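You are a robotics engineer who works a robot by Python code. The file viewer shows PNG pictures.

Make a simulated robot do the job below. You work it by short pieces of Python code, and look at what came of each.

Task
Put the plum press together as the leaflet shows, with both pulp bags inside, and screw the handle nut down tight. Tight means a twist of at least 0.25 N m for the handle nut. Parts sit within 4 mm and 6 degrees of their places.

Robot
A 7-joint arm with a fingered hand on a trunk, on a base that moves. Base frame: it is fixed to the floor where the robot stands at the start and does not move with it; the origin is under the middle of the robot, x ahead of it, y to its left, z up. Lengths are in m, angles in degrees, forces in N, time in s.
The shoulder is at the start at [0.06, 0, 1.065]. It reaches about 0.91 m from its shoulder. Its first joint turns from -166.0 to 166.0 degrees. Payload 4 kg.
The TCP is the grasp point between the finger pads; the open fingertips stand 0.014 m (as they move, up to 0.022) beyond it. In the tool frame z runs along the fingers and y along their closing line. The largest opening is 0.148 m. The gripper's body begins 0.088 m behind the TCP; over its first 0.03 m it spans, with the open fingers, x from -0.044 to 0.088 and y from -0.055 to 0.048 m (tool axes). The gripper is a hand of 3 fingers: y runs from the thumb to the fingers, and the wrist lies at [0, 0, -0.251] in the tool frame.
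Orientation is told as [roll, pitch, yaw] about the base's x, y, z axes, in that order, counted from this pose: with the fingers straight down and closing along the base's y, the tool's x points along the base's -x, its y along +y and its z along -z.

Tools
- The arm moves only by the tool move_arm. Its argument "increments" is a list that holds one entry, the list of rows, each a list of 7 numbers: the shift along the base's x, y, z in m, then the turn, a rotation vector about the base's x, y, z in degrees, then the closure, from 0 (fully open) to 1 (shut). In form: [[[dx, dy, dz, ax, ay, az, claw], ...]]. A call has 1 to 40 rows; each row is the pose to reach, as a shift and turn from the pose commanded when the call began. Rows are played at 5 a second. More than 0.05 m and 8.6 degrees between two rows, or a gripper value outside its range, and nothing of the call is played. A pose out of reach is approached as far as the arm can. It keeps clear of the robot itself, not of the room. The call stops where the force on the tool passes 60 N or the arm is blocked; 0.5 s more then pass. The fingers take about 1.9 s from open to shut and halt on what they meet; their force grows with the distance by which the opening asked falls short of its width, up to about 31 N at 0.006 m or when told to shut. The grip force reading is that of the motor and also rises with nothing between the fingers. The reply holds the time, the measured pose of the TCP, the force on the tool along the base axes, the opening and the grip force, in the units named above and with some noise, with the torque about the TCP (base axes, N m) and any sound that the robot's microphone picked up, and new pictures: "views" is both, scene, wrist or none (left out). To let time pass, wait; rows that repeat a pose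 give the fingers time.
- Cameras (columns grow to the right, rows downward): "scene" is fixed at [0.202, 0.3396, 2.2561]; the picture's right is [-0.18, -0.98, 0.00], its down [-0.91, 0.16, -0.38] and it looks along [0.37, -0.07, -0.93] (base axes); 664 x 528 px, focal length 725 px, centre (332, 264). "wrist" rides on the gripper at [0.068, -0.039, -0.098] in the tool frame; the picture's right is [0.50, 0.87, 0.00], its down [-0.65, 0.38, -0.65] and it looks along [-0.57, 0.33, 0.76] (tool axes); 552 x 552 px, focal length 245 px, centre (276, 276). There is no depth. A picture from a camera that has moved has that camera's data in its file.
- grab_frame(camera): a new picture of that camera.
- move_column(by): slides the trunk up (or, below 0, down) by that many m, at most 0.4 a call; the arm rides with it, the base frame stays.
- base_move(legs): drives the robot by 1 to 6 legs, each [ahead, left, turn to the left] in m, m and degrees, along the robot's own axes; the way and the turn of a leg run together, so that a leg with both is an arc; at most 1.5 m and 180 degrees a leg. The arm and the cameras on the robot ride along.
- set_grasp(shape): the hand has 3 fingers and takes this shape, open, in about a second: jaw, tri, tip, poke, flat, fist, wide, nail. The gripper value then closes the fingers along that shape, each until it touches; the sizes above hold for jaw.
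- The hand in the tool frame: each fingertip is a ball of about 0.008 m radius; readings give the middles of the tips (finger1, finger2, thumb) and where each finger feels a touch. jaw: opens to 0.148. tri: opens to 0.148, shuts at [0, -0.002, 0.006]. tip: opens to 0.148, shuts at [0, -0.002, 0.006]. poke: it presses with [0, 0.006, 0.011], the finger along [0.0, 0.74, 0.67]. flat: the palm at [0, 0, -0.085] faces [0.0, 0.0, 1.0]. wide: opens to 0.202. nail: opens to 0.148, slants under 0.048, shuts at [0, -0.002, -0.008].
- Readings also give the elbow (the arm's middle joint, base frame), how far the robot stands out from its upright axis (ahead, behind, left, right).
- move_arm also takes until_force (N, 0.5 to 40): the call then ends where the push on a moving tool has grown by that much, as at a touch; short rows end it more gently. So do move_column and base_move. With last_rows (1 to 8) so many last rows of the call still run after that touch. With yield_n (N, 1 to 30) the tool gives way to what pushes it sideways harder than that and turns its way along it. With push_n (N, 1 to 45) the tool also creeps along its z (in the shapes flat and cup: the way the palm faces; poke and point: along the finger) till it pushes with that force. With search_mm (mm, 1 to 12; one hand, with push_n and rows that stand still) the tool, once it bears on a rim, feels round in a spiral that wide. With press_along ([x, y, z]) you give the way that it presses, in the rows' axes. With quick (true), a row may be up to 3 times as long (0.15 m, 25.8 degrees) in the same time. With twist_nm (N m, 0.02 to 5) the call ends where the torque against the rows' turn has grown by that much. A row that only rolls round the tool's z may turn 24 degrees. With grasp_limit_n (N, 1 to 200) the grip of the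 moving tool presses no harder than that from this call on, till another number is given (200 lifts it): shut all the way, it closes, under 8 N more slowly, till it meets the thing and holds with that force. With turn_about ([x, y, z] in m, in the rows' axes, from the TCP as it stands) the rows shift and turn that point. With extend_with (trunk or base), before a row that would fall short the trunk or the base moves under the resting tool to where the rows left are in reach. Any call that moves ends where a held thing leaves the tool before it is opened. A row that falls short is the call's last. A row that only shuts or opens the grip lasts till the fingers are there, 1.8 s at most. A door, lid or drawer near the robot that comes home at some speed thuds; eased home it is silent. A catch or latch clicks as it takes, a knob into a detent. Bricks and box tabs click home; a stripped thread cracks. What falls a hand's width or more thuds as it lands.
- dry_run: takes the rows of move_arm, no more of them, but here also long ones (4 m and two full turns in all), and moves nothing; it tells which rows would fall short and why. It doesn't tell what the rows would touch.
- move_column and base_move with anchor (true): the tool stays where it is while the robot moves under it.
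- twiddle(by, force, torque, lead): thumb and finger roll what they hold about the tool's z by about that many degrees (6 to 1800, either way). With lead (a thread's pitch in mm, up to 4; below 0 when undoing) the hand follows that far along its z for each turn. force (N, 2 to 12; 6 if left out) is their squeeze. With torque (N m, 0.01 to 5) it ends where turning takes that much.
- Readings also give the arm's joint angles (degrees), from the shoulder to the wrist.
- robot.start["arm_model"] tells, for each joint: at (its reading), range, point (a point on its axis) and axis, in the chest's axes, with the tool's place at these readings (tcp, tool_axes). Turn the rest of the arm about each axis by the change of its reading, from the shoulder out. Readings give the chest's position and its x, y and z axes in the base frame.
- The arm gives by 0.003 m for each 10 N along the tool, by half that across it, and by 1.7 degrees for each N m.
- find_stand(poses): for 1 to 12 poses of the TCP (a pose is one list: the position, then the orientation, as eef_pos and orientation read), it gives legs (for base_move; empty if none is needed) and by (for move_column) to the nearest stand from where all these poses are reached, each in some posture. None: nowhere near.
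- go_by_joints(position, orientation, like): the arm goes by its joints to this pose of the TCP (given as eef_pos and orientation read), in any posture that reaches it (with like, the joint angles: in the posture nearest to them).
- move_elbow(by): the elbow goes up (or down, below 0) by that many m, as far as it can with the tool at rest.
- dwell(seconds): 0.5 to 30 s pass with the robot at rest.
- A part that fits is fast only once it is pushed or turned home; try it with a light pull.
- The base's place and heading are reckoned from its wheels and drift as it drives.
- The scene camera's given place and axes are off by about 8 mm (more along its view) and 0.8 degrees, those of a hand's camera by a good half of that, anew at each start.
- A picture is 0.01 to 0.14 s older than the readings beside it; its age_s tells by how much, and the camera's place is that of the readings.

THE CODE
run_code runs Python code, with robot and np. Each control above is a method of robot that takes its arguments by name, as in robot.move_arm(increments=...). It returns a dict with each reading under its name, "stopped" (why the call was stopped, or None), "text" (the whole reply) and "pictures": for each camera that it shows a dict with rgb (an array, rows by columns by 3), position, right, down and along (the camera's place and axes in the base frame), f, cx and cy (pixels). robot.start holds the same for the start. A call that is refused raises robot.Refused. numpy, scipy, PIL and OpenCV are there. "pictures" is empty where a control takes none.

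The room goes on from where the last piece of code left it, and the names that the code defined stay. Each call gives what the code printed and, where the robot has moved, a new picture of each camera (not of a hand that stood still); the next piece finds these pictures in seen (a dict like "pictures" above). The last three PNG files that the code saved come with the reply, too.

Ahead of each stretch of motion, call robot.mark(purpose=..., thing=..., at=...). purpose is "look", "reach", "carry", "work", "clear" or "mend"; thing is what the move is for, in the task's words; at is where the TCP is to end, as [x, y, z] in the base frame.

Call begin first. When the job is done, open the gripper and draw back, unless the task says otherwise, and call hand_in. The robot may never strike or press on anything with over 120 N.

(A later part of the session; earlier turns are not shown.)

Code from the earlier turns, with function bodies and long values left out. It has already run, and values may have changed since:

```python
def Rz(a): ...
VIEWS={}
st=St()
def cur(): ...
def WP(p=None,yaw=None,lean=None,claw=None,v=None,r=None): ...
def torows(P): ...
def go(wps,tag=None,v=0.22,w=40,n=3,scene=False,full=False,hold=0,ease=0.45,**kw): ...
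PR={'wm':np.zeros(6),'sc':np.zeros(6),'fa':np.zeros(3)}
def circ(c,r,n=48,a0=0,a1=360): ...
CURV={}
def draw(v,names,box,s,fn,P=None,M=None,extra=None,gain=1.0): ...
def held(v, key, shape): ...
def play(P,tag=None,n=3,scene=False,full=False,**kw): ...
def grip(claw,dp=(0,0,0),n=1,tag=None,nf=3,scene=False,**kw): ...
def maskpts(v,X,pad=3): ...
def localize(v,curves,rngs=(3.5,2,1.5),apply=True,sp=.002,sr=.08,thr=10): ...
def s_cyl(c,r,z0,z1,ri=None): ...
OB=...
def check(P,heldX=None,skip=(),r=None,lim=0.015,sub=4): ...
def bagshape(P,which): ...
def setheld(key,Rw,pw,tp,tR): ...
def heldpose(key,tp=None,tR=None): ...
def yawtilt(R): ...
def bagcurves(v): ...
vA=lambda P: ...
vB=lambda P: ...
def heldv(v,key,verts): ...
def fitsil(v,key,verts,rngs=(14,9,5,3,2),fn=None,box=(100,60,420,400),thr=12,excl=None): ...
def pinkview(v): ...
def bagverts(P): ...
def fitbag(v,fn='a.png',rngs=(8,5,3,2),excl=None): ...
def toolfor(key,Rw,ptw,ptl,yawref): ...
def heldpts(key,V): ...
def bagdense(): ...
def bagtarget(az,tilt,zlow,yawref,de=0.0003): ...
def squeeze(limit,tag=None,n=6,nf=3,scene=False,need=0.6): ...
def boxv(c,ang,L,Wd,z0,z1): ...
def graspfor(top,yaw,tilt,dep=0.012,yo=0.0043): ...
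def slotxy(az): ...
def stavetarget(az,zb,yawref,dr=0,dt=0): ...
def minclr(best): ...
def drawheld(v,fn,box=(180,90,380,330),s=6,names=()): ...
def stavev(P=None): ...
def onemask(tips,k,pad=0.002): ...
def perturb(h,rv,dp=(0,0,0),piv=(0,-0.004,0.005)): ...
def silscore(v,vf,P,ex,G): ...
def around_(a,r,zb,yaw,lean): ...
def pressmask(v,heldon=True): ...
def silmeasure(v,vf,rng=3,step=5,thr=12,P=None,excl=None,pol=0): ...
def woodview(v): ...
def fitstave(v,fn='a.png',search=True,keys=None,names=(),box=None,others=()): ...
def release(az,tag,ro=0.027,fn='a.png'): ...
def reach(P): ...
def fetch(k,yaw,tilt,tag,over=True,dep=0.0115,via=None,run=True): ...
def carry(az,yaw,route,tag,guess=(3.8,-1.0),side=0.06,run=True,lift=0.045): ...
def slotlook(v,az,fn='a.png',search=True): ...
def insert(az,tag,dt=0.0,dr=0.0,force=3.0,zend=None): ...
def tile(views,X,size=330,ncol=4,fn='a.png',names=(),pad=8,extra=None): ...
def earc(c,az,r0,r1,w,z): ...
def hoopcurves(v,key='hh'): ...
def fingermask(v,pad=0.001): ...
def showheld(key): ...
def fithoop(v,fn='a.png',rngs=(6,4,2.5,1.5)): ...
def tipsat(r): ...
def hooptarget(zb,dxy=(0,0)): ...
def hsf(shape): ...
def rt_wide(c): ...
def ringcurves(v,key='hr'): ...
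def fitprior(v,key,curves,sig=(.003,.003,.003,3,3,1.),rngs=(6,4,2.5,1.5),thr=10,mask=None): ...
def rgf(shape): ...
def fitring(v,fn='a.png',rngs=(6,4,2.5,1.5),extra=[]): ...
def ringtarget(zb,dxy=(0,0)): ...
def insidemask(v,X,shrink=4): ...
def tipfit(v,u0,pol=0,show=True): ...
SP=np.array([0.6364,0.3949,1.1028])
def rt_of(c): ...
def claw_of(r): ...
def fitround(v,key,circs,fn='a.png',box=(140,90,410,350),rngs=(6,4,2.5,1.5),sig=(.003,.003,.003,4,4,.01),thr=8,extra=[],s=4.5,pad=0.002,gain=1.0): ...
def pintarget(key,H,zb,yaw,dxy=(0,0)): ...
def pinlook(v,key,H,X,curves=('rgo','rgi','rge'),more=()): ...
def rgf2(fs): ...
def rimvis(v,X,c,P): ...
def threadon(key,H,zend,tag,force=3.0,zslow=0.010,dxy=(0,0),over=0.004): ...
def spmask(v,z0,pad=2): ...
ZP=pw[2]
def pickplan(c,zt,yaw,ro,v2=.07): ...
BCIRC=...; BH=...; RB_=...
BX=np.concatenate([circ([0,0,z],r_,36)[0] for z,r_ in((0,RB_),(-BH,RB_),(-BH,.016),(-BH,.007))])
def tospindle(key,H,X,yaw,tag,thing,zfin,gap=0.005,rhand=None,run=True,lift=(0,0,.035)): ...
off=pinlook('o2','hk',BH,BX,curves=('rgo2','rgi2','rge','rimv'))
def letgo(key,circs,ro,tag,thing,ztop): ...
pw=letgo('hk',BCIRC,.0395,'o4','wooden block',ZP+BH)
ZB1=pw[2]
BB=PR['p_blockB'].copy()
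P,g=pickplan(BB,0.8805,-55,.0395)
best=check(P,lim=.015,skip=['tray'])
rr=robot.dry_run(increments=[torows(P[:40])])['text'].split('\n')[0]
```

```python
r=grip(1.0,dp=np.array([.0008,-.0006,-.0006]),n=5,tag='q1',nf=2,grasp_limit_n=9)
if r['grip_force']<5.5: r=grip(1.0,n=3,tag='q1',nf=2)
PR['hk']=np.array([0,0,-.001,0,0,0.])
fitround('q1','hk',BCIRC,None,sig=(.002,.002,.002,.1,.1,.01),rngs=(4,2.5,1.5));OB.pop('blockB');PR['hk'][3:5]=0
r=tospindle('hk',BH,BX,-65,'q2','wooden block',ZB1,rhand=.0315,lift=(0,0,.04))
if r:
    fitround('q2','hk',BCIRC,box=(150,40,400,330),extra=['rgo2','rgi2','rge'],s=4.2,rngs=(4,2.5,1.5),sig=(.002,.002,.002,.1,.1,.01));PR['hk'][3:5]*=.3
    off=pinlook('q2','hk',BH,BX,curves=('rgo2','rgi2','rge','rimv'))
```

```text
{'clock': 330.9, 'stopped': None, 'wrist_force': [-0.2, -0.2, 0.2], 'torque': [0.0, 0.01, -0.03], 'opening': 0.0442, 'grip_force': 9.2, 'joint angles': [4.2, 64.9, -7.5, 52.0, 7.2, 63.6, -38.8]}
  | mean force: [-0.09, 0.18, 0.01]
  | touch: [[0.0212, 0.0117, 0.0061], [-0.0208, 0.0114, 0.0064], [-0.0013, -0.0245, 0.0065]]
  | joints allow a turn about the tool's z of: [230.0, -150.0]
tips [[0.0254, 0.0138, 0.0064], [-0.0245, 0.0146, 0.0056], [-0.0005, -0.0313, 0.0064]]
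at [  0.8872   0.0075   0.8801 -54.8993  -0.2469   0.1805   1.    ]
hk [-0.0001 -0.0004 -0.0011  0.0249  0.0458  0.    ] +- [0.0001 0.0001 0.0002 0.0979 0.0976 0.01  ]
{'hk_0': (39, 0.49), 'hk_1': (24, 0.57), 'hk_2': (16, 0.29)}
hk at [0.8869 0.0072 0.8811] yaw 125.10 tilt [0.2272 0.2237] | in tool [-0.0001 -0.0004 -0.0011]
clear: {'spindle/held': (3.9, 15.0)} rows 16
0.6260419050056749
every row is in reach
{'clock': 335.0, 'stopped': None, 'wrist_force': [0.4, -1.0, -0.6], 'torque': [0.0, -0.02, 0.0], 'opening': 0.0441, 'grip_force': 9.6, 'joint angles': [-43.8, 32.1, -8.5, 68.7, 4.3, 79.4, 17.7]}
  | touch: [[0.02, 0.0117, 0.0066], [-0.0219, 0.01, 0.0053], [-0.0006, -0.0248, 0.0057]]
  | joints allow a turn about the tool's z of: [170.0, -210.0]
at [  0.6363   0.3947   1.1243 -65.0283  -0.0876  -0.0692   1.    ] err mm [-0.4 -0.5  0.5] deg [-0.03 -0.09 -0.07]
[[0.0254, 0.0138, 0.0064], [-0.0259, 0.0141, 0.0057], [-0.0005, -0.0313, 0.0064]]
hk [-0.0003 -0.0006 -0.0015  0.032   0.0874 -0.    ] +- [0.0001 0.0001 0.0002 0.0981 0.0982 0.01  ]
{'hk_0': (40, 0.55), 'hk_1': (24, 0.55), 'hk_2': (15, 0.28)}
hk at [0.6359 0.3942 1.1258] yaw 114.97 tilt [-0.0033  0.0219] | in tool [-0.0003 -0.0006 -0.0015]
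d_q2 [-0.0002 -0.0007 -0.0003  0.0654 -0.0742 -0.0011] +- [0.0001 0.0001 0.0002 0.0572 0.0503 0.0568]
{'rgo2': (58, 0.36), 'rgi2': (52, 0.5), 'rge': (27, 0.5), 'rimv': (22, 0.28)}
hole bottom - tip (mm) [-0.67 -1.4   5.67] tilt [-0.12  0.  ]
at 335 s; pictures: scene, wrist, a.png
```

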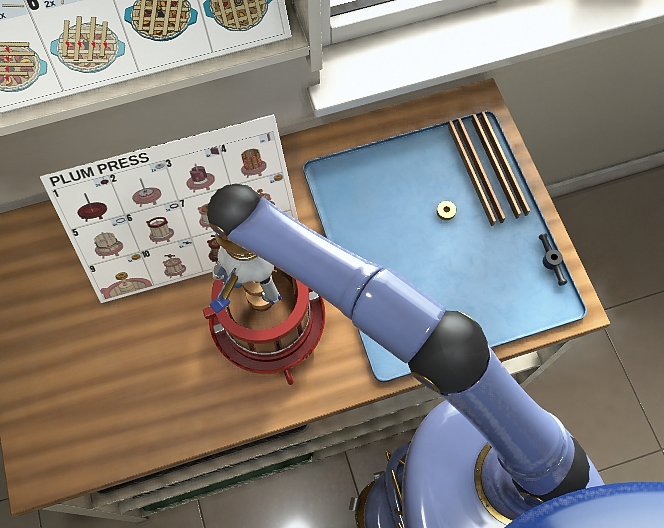

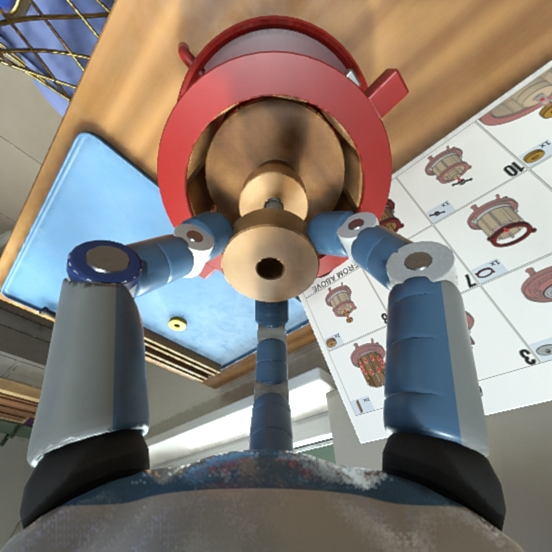

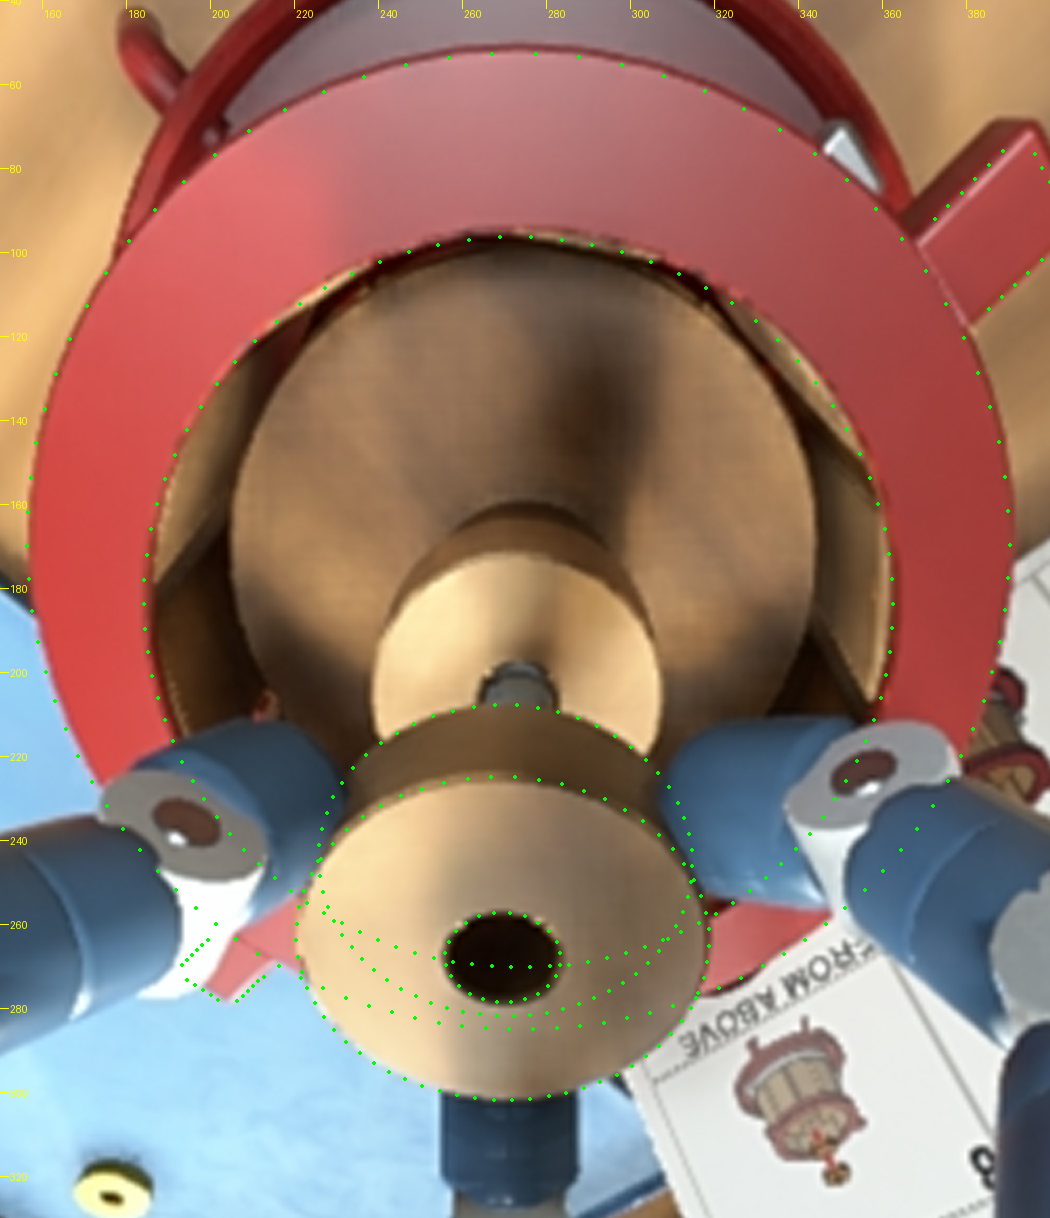

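```python
r,z=threadon('hk',BH,ZB1,'q3',force=3.0,over=.0035)
if r['stopped'] and abs(z-ZB1)<0.003:
    pw=letgo('hk',BCIRC,.0385,'q4','wooden block',ZB1+BH);ZB2=pw[2];print(ZB2,ZB2-ZB1);OB['b2']=s_cyl(SP,RB_,ZB1,ZB2)
# washer size from stored pictures
CURV['washer_o']=dict(f=lambda P:circ(P['p_washer'],P['r_washer'][0],48));CURV['washer_i']=dict(f=lambda P:circ(P['p_washer'],P['r_washer'][1],24))
CURV['washer_b']=dict(f=lambda P:circ([*P['p_washer'][:2],0.8655],P['r_washer'][0],48),side=1)
tile(['q0','q1','o0','g9','n0','w3'],circ([.8122,-.0017,.872],.021)[0],480,3,fn='b.png',names=['washer_o','washer_i','washer_b'])
```

```text
rows 16
{'clock': 338.6, 'stopped': "stopped in row 16: the force on the tool changed by as much as was asked; the commanded pose now lies on the row's line, as far along as the tool got", 'wrist_force': [0.3, -0.2, 2.1], 'torque': [-0.03, 0.01, 0.0], 'opening': 0.0451, 'grip_force': 9.2, 'joint angles': [-43.7, 34.0, -8.0, 74.8, 4.4, 71.5, 17.6]}
  | touch: [[0.0197, 0.0108, 0.0063], [-0.022, 0.0116, 0.0058], [-0.0008, -0.0251, 0.0051]]
  | joints allow a turn about the tool's z of: [180.0, -220.0]
  | stopped in row 16: the force on the tool changed by as much as was asked; the commanded pose now lies on the row's line, as far along as the tool got
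at [  0.6378   0.3962   1.0722 -64.9842  -0.0742  -0.067    1.    ] err mm [0.9 0.7 4.1] deg [ 0.05 -0.05 -0.05]
[[0.0254, 0.0138, 0.0064], [-0.0259, 0.0141, 0.0057], [0.0, -0.031, 0.0051]]
bottom z 1.0566 (expected 1.0560)
{'clock': 339.9, 'stopped': None, 'wrist_force': [-0.4, -0.3, 0.1], 'torque': [-0.01, 0.02, 0.0], 'opening': 0.0607, 'grip_force': 0.1, 'joint angles': [-43.7, 34.0, -8.0, 74.8, 4.4, 71.4, 17.6]}
  | mean force: [0.04, 0.06, 0.66]
  | joints allow a turn about the tool's z of: [180.0, -220.0]
tips [[0.0324, 0.0186, 0.0052], [-0.0335, 0.0188, 0.0059], [-0.0002, -0.0384, 0.0061]]
at [  0.6378   0.3962   1.0721 -64.9825  -0.052   -0.0713   0.698 ]
d_q4 [-0.0005 -0.     -0.     -0.0455 -0.0044 -0.1186] +- [0.0001 0.0001 0.0001 0.065  0.0655 0.0511]
{'rgo2': (72, 0.49), 'rgi2': (65, 0.44), 'rge': (31, 0.32)}
hk [-0.0008 -0.0009 -0.002  -0.3021  0.7917 -0.    ] +- [0.0001 0.0001 0.0002 0.2344 0.2334 0.01  ]
{'hk_0': (62, 0.25), 'hk_2': (21, 0.3)}
hk at [0.6368 0.3951 1.0741] yaw 114.90 tilt [-0.0162 -0.7477] | in tool [-0.0008 -0.0009 -0.002 ]
1.0741328514629604 0.018108063357580084
at 340 s; pictures: scene, wrist, a.png, b.png
```

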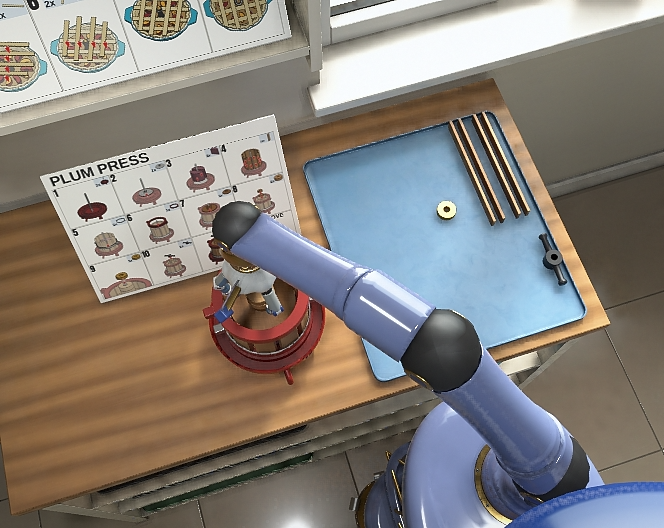

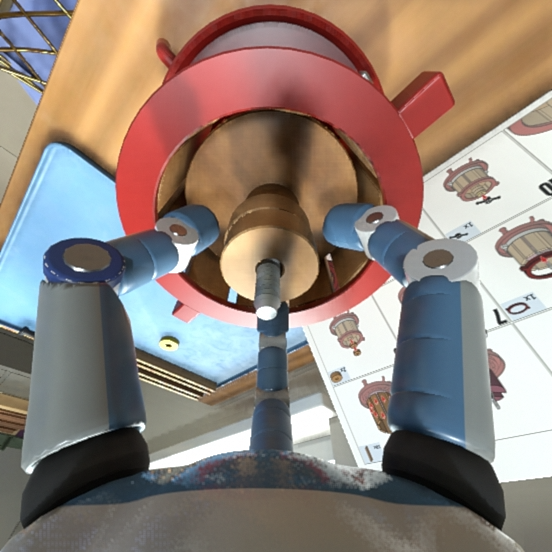

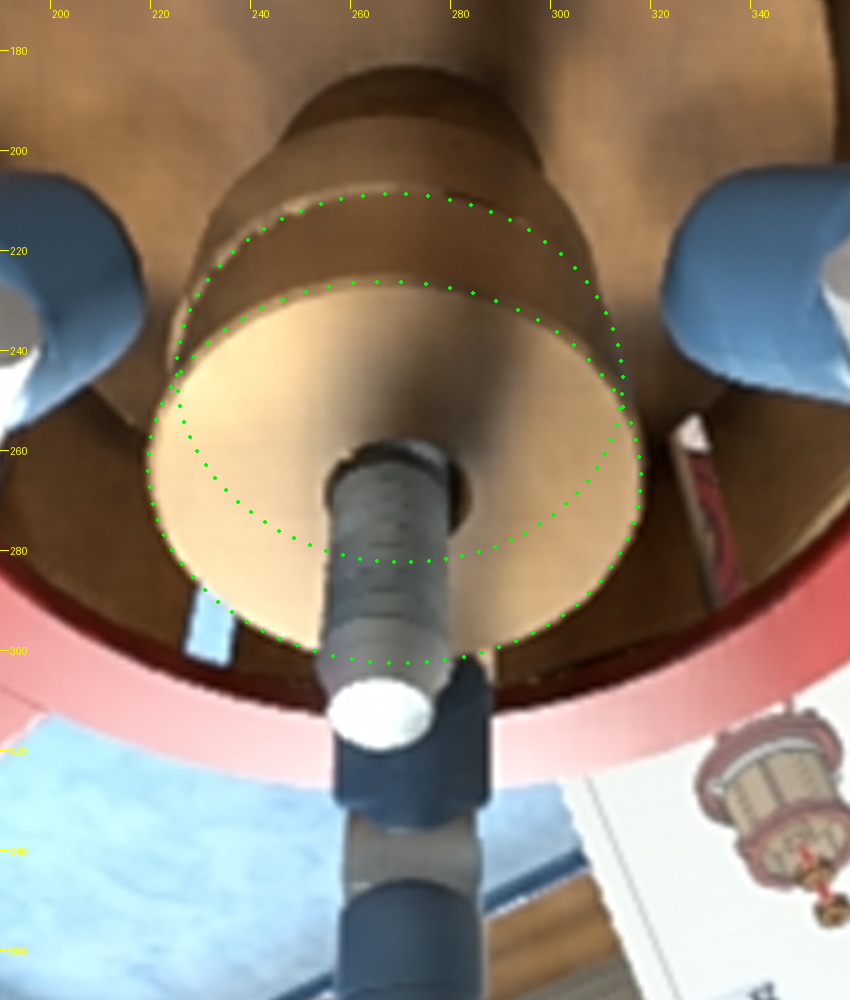

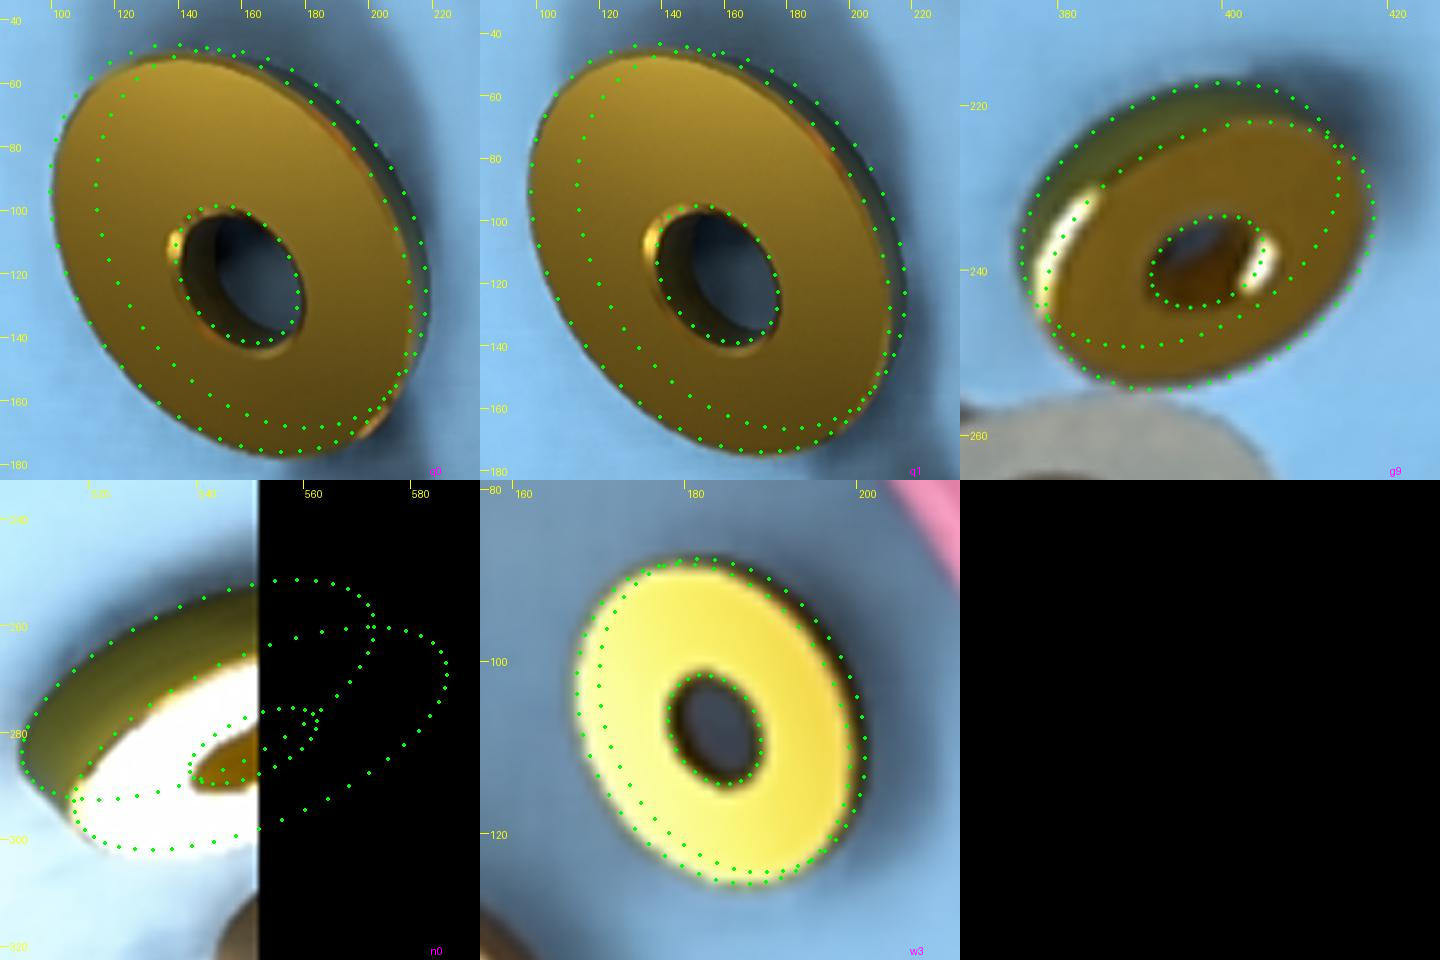

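```python
WA=PR['p_washer'].copy();RW_,RWI=0.0195,0.0069;WH=0.0103
P,g=pickplan(WA,0.8835,-60,.0345)
best=check(P,lim=.015,skip=['tray']);print(reach(P));rr=robot.dry_run(increments=[torows(P[:40])])['text'].split('\n')[0];print(rr)
if minclr(best)>0.002 and 'every row' in rr:
    robot.mark(purpose='reach',thing='washer',at=[WA[0],WA[1],0.879])
    r=play(P,'u0',n=3,scene=True);print(st.last['fingertips'])
    WCIRC=[(0,RW_,0),(0,RWI,0),(-WH,RW_,1)]
    setheld('hw',Rz(cur()[3]+180),WA,st.p,st.R);fitround('u0','hw',WCIRC,sig=(.002,.002,.001,.1,.1,.01),box=(190,180,360,330),s=6,rngs=(4,2.5,1.5))
```

```text
clear: {'spindle/f1': (13.2, 2.75), 'washer/th': (5.9, 17.0), 'b1/th': (12.0, 0.0), 'b2/th': (4.3, 0.0)} rows 18
0.5853776165656208
every row is in reach
{'clock': 343.8, 'stopped': None, 'wrist_force': [0.8, 0.5, 0.6], 'torque': [0.0, -0.02, -0.01], 'opening': 0.0529, 'grip_force': 0.1, 'joint angles': [2.3, 50.9, -10.1, 80.4, 10.4, 49.9, -38.5]}
  | joints allow a turn about the tool's z of: [240.0, -170.0]
at [  0.812   -0.0015   0.8838 -60.0036   0.1512   0.1397   0.7376] err mm [-0.2  0.2  0.3] deg [-0.    0.15  0.14]
[[0.0292, 0.0181, 0.0064], [-0.0299, 0.0169, 0.0054], [-0.0001, -0.0352, 0.0058]]
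hw [-0.0009 -0.0002  0.0083 -0.0363 -0.1785  0.    ] +- [0.0002 0.0001 0.0003 0.0983 0.0982 0.01  ]
{'hw_0': (48, 0.19), 'hw_1': (24, 0.49), 'hw_2': (20, 1.13)}
hw at [ 0.8123 -0.0024  0.8755] yaw 120.00 tilt [ 0.0191 -0.0147] | in tool [-0.0009 -0.0002  0.0083]
at 344 s; pictures: scene, wrist, a.png
```

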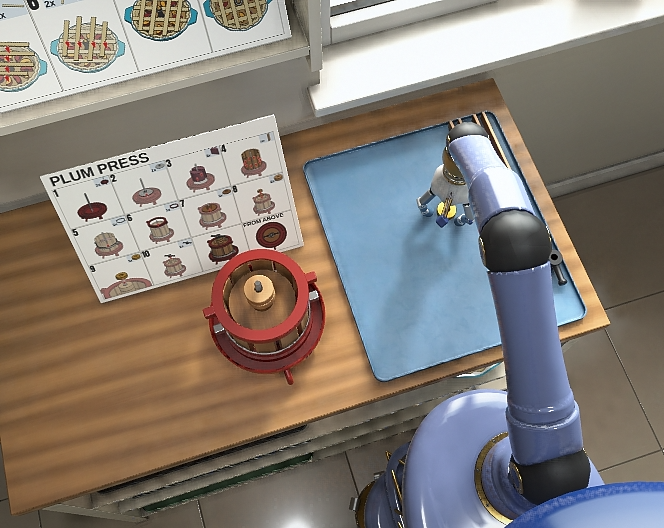

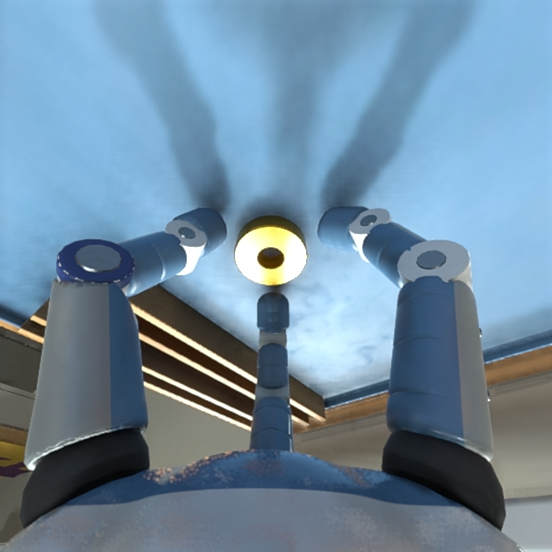

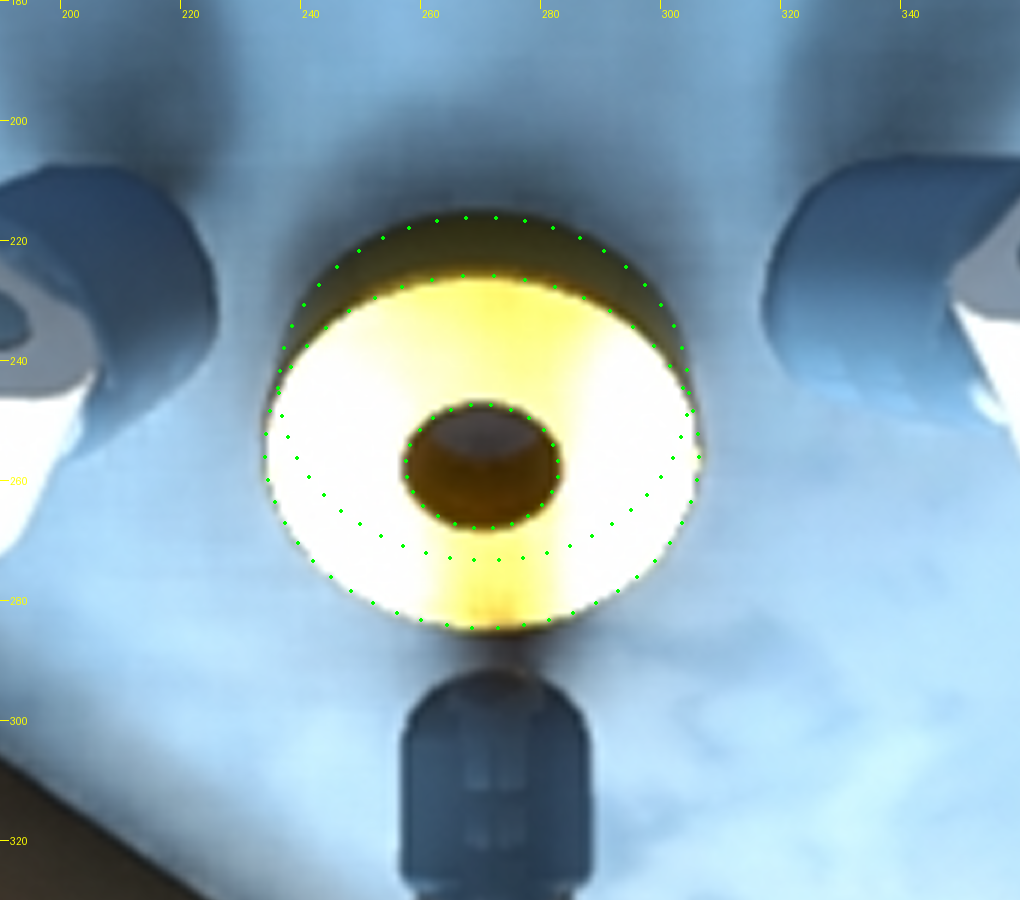

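```python
r=go([WP(st.p+[.0002,-.0007,-.0075],lean=(0,0),v=.009)],'u1',n=2,ease=.15,until_force=1.8);print(st.last['fingertips'])
if r['stopped']:
    r=grip(1.0,n=5,tag='u2',nf=3,grasp_limit_n=9)
    if r['grip_force']<5.5: r=grip(1.0,n=3,tag='u2',nf=3)
    PR['hw']=np.array([0,0,.0035,0,0,0.])
    fitround('u2','hw',WCIRC,sig=(.002,.002,.002,1,1,.01),box=(190,180,360,330),s=6,rngs=(4,2.5,1.5))
```

```text
{'clock': 345.3, 'stopped': "stopped in row 5: the force on the tool changed by as much as was asked; the commanded pose now lies on the row's line, as far along as the tool got", 'wrist_force': [0.5, -0.2, 0.9], 'torque': [0.01, 0.02, -0.01], 'opening': 0.053, 'grip_force': 0.0, 'joint angles': [2.3, 51.1, -10.0, 80.9, 10.5, 48.7, -38.6]}
  | touch: [[0.0316, 0.015, 0.0144], [-0.0318, 0.0141, 0.0146], -]
  | joints allow a turn about the tool's z of: [240.0, -170.0]
  | stopped in row 5: the force on the tool changed by as much as was asked; the commanded pose now lies on the row's line, as far along as the tool got
at [  0.8129  -0.0018   0.8793 -60.0542   0.1508  -0.302    0.7376] err mm [0.7 0.5 3.1] deg [-0.05  0.15 -0.3 ]
[[0.0295, 0.0168, 0.0062], [-0.0299, 0.0169, 0.0054], [-0.0001, -0.0352, 0.0058]]
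{'clock': 346.9, 'stopped': None, 'wrist_force': [-0.1, -0.5, 0.4], 'torque': [-0.02, -0.02, 0.03], 'opening': 0.0345, 'grip_force': 9.4, 'joint angles': [2.3, 51.1, -10.0, 80.9, 10.4, 48.6, -38.6]}
  | mean force: [0.16, -0.4, 1.11]
  | touch: [[0.0175, 0.0112, 0.0057], [-0.0169, 0.0116, 0.0069], [0.0003, -0.0194, 0.0062]]
  | joints allow a turn about the tool's z of: [240.0, -170.0]
tips [[0.0217, 0.0126, 0.0056], [-0.0218, 0.0126, 0.0062], [-0.0001, -0.0248, 0.0063]]
at [  0.8129  -0.0018   0.8793 -60.0527   0.1069  -0.2965   1.    ]
hw [ 0.0013 -0.0003  0.002   0.6358  1.4486 -0.    ] +- [0.0002 0.0001 0.0004 0.566  0.5724 0.01  ]
{'hw_0': (24, 0.62), 'hw_1': (24, 0.38), 'hw_2': (12, 0.26)}
hw at [ 0.812  -0.0008  0.8773] yaw 119.95 tilt [ 0.9774 -1.0446] | in tool [ 0.0013 -0.0003  0.002 ]
at 347 s; pictures: scene, wrist, a.png
```

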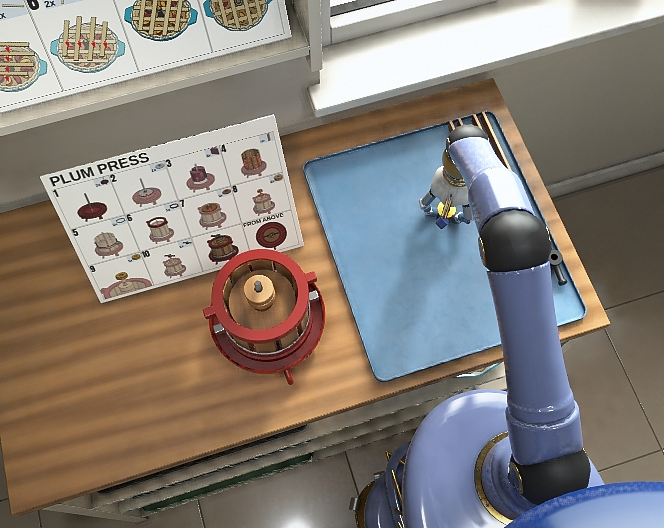

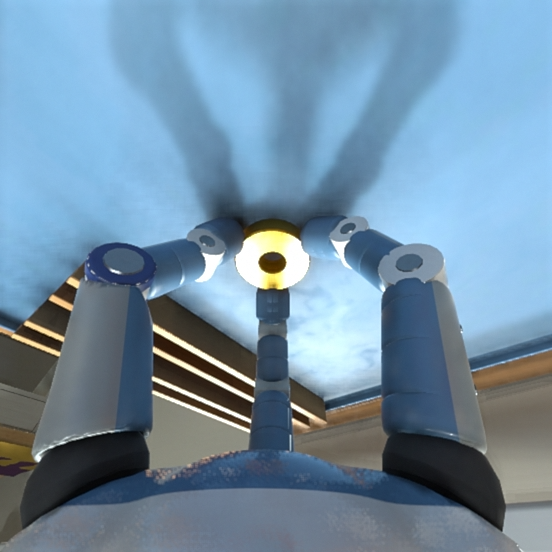

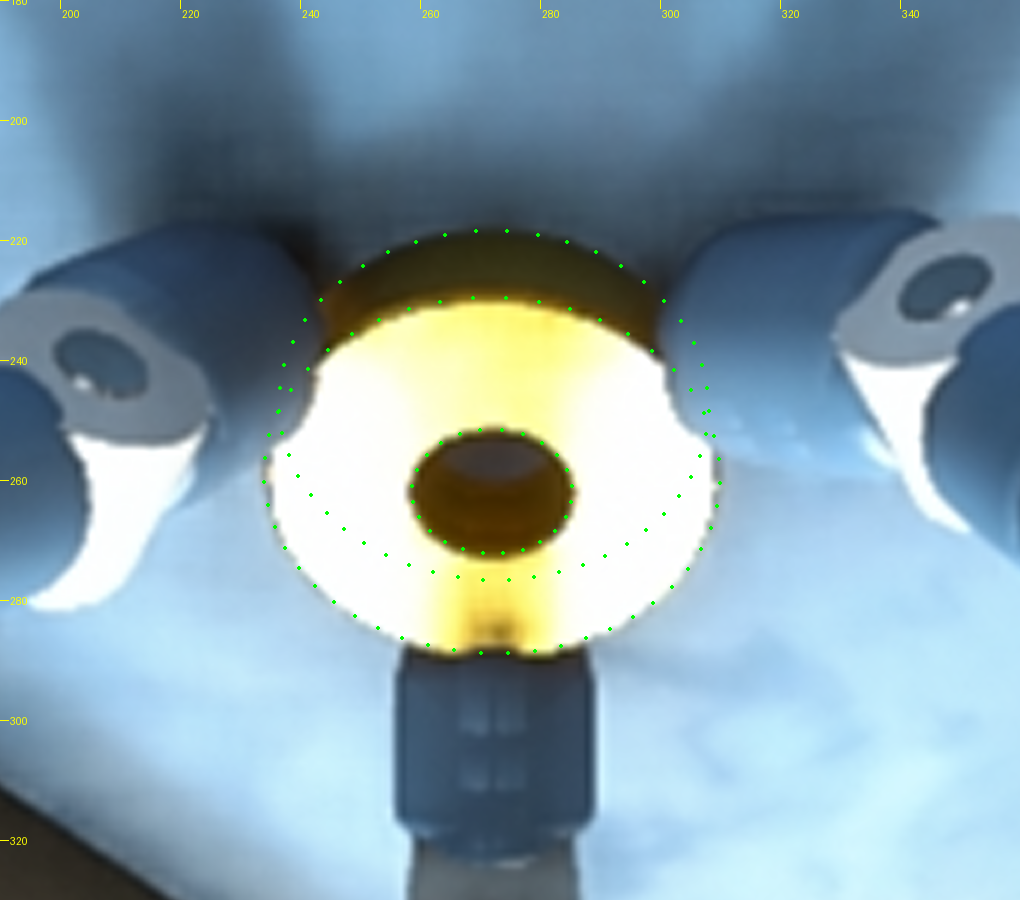

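```python
RW_=0.0198;RWI=0.0072;WCIRC=[(0,RW_,0),(0,RWI,0),(-WH,RW_,1)]
PR['hw']=np.array([0,0.0003,.0036,0,0,0.])
fitround('u2','hw',WCIRC,None,sig=(.002,.002,.0002,.3,.3,.01),rngs=(2.5,1.5));hw0=PR['hw'].copy()
robot.mark(purpose='carry',thing='washer',at=[SP[0],SP[1],ZB2+.014])
r=go([WP(st.p+[0,0,.012],lean=(0,0),v=.025)],'u3',n=3,ease=.3);print(st.last['fingertips'])
fitround('u3','hw',WCIRC,sig=(.0005,.0005,.002,1,1,.01),box=(190,180,360,330),s=6,rngs=(4,2.5,1.5));print(PR['hw']-hw0)
```

```text
hw [ 0.0001  0.0003  0.0037  0.1492  0.3372 -0.    ] +- [0.0001 0.0001 0.0002 0.2776 0.2801 0.01  ]
{'hw_0': (24, 0.78), 'hw_1': (24, 0.18), 'hw_2': (12, 0.64)}
hw at [ 0.8132 -0.0016  0.8757] yaw 119.95 tilt [ 0.0011 -0.3246] | in tool [0.0001 0.0003 0.0037]
{'clock': 348.0, 'stopped': None, 'wrist_force': [-0.3, -0.9, -0.8], 'torque': [-0.01, -0.02, -0.01], 'opening': 0.0341, 'grip_force': 9.5, 'joint angles': [1.9, 50.3, -10.4, 80.1, 9.9, 50.9, -37.9]}
  | touch: [[0.0169, 0.011, 0.0059], [-0.0171, 0.0119, 0.0065], [0.0002, -0.0192, 0.006]]
  | joints allow a turn about the tool's z of: [240.0, -170.0]
at [  0.8129  -0.0016   0.8913 -59.9709  -0.1295   0.2673   1.    ] err mm [-0.1  0.2 -0. ] deg [ 0.08 -0.13  0.27]
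[[0.0217, 0.0126, 0.0056], [-0.0218, 0.0126, 0.0062], [-0.0001, -0.0248, 0.0063]]
hw [0.0004 0.0001 0.0032 0.5759 2.0016 0.    ] +- [0.0002 0.0001 0.0004 0.5639 0.5423 0.01  ]
{'hw_0': (25, 0.53), 'hw_1': (24, 0.15), 'hw_2': (12, 0.59)}
hw at [ 0.8127 -0.0013  0.8881] yaw 120.01 tilt [ 1.767 -1.315] | in tool [0.0004 0.0001 0.0032]
[ 0.0003 -0.0002 -0.0004  0.4267  1.6645  0.    ]
at 348 s; pictures: scene, wrist, a.png
```

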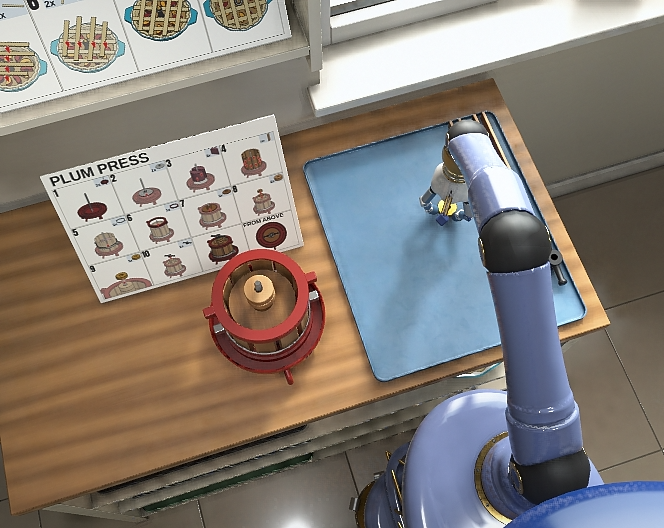

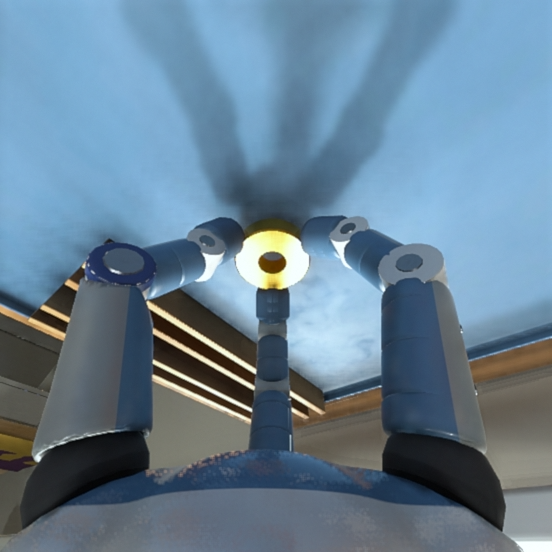

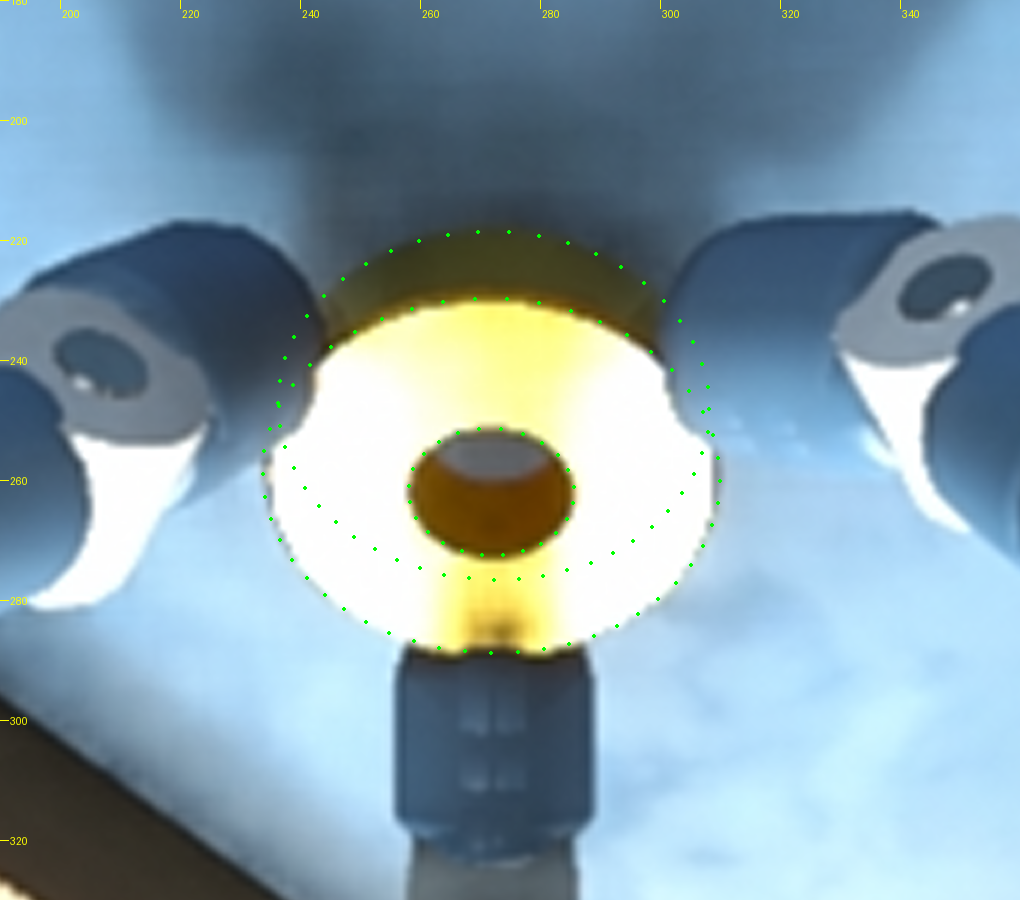

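```python
PR['hw']=hw0.copy();PR['hw'][3:5]=0;OB.pop('washer')
WX=np.concatenate([circ([0,0,z],r_,36)[0] for z,r_ in((0,RW_),(-WH,RW_),(-WH,.013),(-WH,.007))])
r=tospindle('hw',WH,WX,-65,'u4','washer',ZB2,rhand=.0255,lift=(-.002,.004,.025),gap=.0055)
if r:
    fitround('u4','hw',WCIRC,box=(150,40,400,330),extra=['rgo2','rgi2','rge'],s=4.2,rngs=(4,2.5,1.5),sig=(.0006,.0006,.0004,.3,.3,.01));PR['hw'][3:5]*=.3
    off=pinlook('u4','hw',WH,WX,curves=('rgo2','rgi2','rge','rimv'))
```

```text
clear: {'spindle/f2': (14.9, 14.0), 'spindle/held': (4.4, 14.0)} rows 15
0.5895585758918376
every row is in reach
{'clock': 351.9, 'stopped': None, 'wrist_force': [0.9, 0.1, -0.6], 'torque': [0.0, 0.01, 0.02], 'opening': 0.034, 'grip_force': 9.1, 'joint angles': [-41.6, 32.2, -5.1, 68.7, 2.9, 79.3, 18.7]}
  | touch: [[0.0175, 0.0097, 0.0057], [-0.0156, 0.011, 0.0063], [-0.0001, -0.0191, 0.0067]]
  | joints allow a turn about the tool's z of: [170.0, -210.0]
at [  0.6361   0.3949   1.1223 -64.9545   0.0449   0.1574   1.    ] err mm [-0.   0.2  0. ] deg [0.05 0.04 0.16]
[[0.0219, 0.0118, 0.0066], [-0.0213, 0.0114, 0.006], [0.0003, -0.0239, 0.006]]
hw [0.0004 0.0005 0.0037 0.0282 0.1048 0.    ] +- [0.0002 0.0001 0.0003 0.2839 0.2752 0.01  ]
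{'hw_0': (24, 0.52), 'hw_1': (24, 0.49), 'hw_2': (10, 0.24)}
hw at [0.6363 0.3955 1.1186] yaw 115.05 tilt [ 0.2274 -0.1279] | in tool [0.0004 0.0005 0.0037]
d_u4 [-0.0005  0.0001  0.0002  0.125   0.023  -0.0493] +- [0.0001 0.0001 0.0002 0.0565 0.0471 0.0541]
{'rgo2': (64, 0.38), 'rgi2': (50, 0.67), 'rge': (25, 0.27), 'rimv': (23, 0.25)}
hole bottom - tip (mm) [-0.62  0.8   5.74] tilt [ 0.2  -0.19]
at 352 s; pictures: scene, wrist, a.png
```

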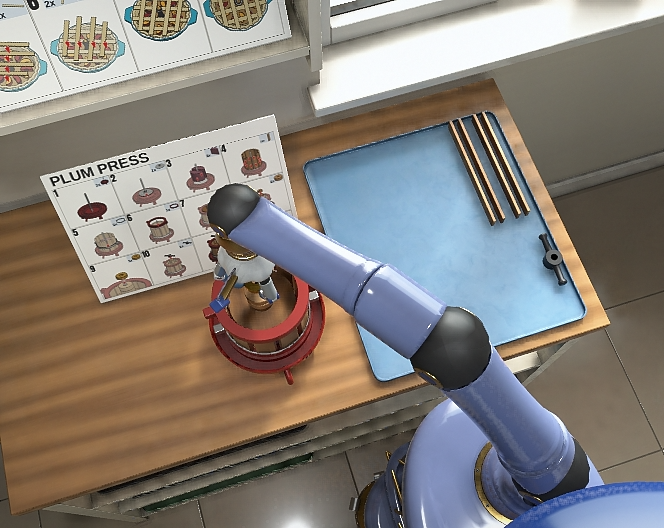

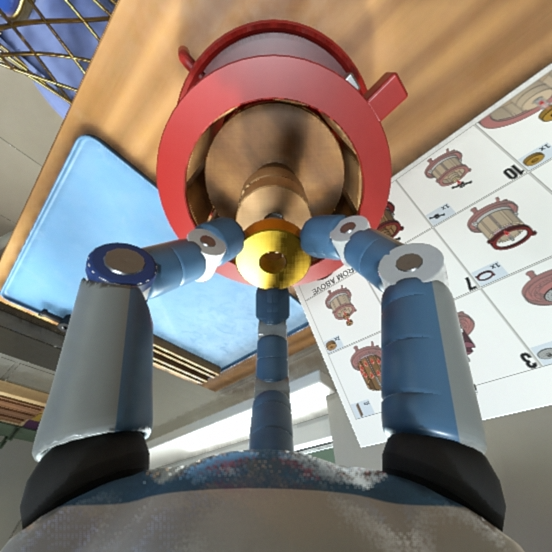

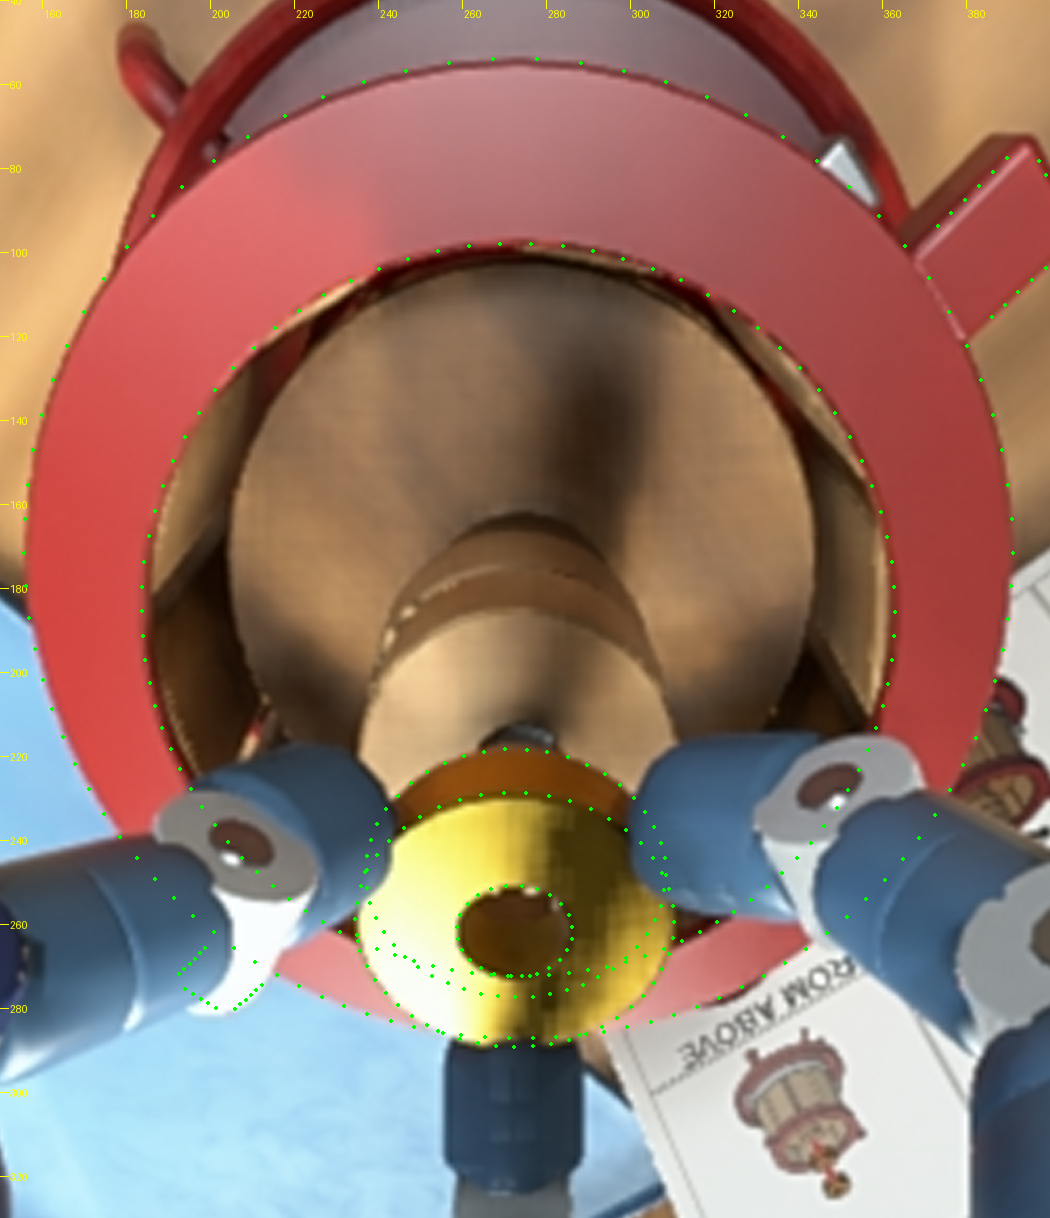

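```python
r,z=threadon('hw',WH,ZB2,'u5',force=2.5,over=.0035,dxy=(-.0002,-.0002))
if r['stopped'] and abs(z-ZB2)<0.003:
    pw=letgo('hw',WCIRC,.0335,'u6','washer',ZB2+WH);ZW=pw[2];print(ZW,ZW-ZB2);OB['w2']=s_cyl(SP,RW_,ZB2,ZW)
```

```text
rows 12
{'clock': 354.7, 'stopped': "stopped in row 12: the force on the tool changed by as much as was asked; the commanded pose now lies on the row's line, as far along as the tool got", 'wrist_force': [-0.8, 0.0, 0.3], 'torque': [0.0, -0.01, 0.02], 'opening': 0.0348, 'grip_force': 9.0, 'joint angles': [-43.2, 32.7, -7.4, 73.6, 4.0, 73.7, 17.8]}
  | touch: [[0.0166, 0.0104, 0.0058], [-0.0155, 0.0119, 0.0055], [0.0001, -0.0177, 0.0053]]
  | joints allow a turn about the tool's z of: [180.0, -210.0]
  | stopped in row 12: the force on the tool changed by as much as was asked; the commanded pose now lies on the row's line, as far along as the tool got
at [  0.637    0.3944   1.0907 -64.8613  -0.0177  -0.2059   1.    ] err mm [0.8 0.1 6.1] deg [ 0.14  0.01 -0.18]
[[0.0222, 0.0132, 0.0057], [-0.0227, 0.0148, 0.0057], [-0.0001, -0.0237, 0.0051]]
bottom z 1.0767 (expected 1.0741)
{'clock': 355.9, 'stopped': None, 'wrist_force': [0.8, 0.9, 0.0], 'torque': [0.0, 0.02, 0.01], 'opening': 0.0505, 'grip_force': 0.0, 'joint angles': [-43.3, 32.6, -7.4, 73.8, 3.9, 73.6, 17.8]}
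  | mean force: [0.02, 0.17, 0.09]
  | joints allow a turn about the tool's z of: [180.0, -210.0]
tips [[0.0288, 0.0171, 0.0059], [-0.0282, 0.0173, 0.0059], [-0.0009, -0.0329, 0.006]]
at [  0.6368   0.3945   1.0907 -64.891    0.0138  -0.1935   0.7475]
d_u6 [-0.0009 -0.0009 -0.0007 -0.0561 -0.0147 -0.1031] +- [0.0001 0.0001 0.0001 0.0684 0.0696 0.0551]
{'rgo2': (71, 0.46), 'rgi2': (65, 0.38), 'rge': (33, 0.54)}
hw [-0.0002  0.0016  0.0039  0.477   0.031  -0.    ] +- [0.0001 0.0001 0.0002 0.2687 0.2577 0.01  ]
{'hw_0': (57, 0.43), 'hw_2': (26, 0.2)}
hw at [0.6374 0.394  1.0861] yaw 115.01 tilt [0.2371 0.2162] | in tool [-0.0002  0.0016  0.0039]
1.086106908836479 0.011974057373518532
at 356 s; pictures: scene, wrist, a.png
```

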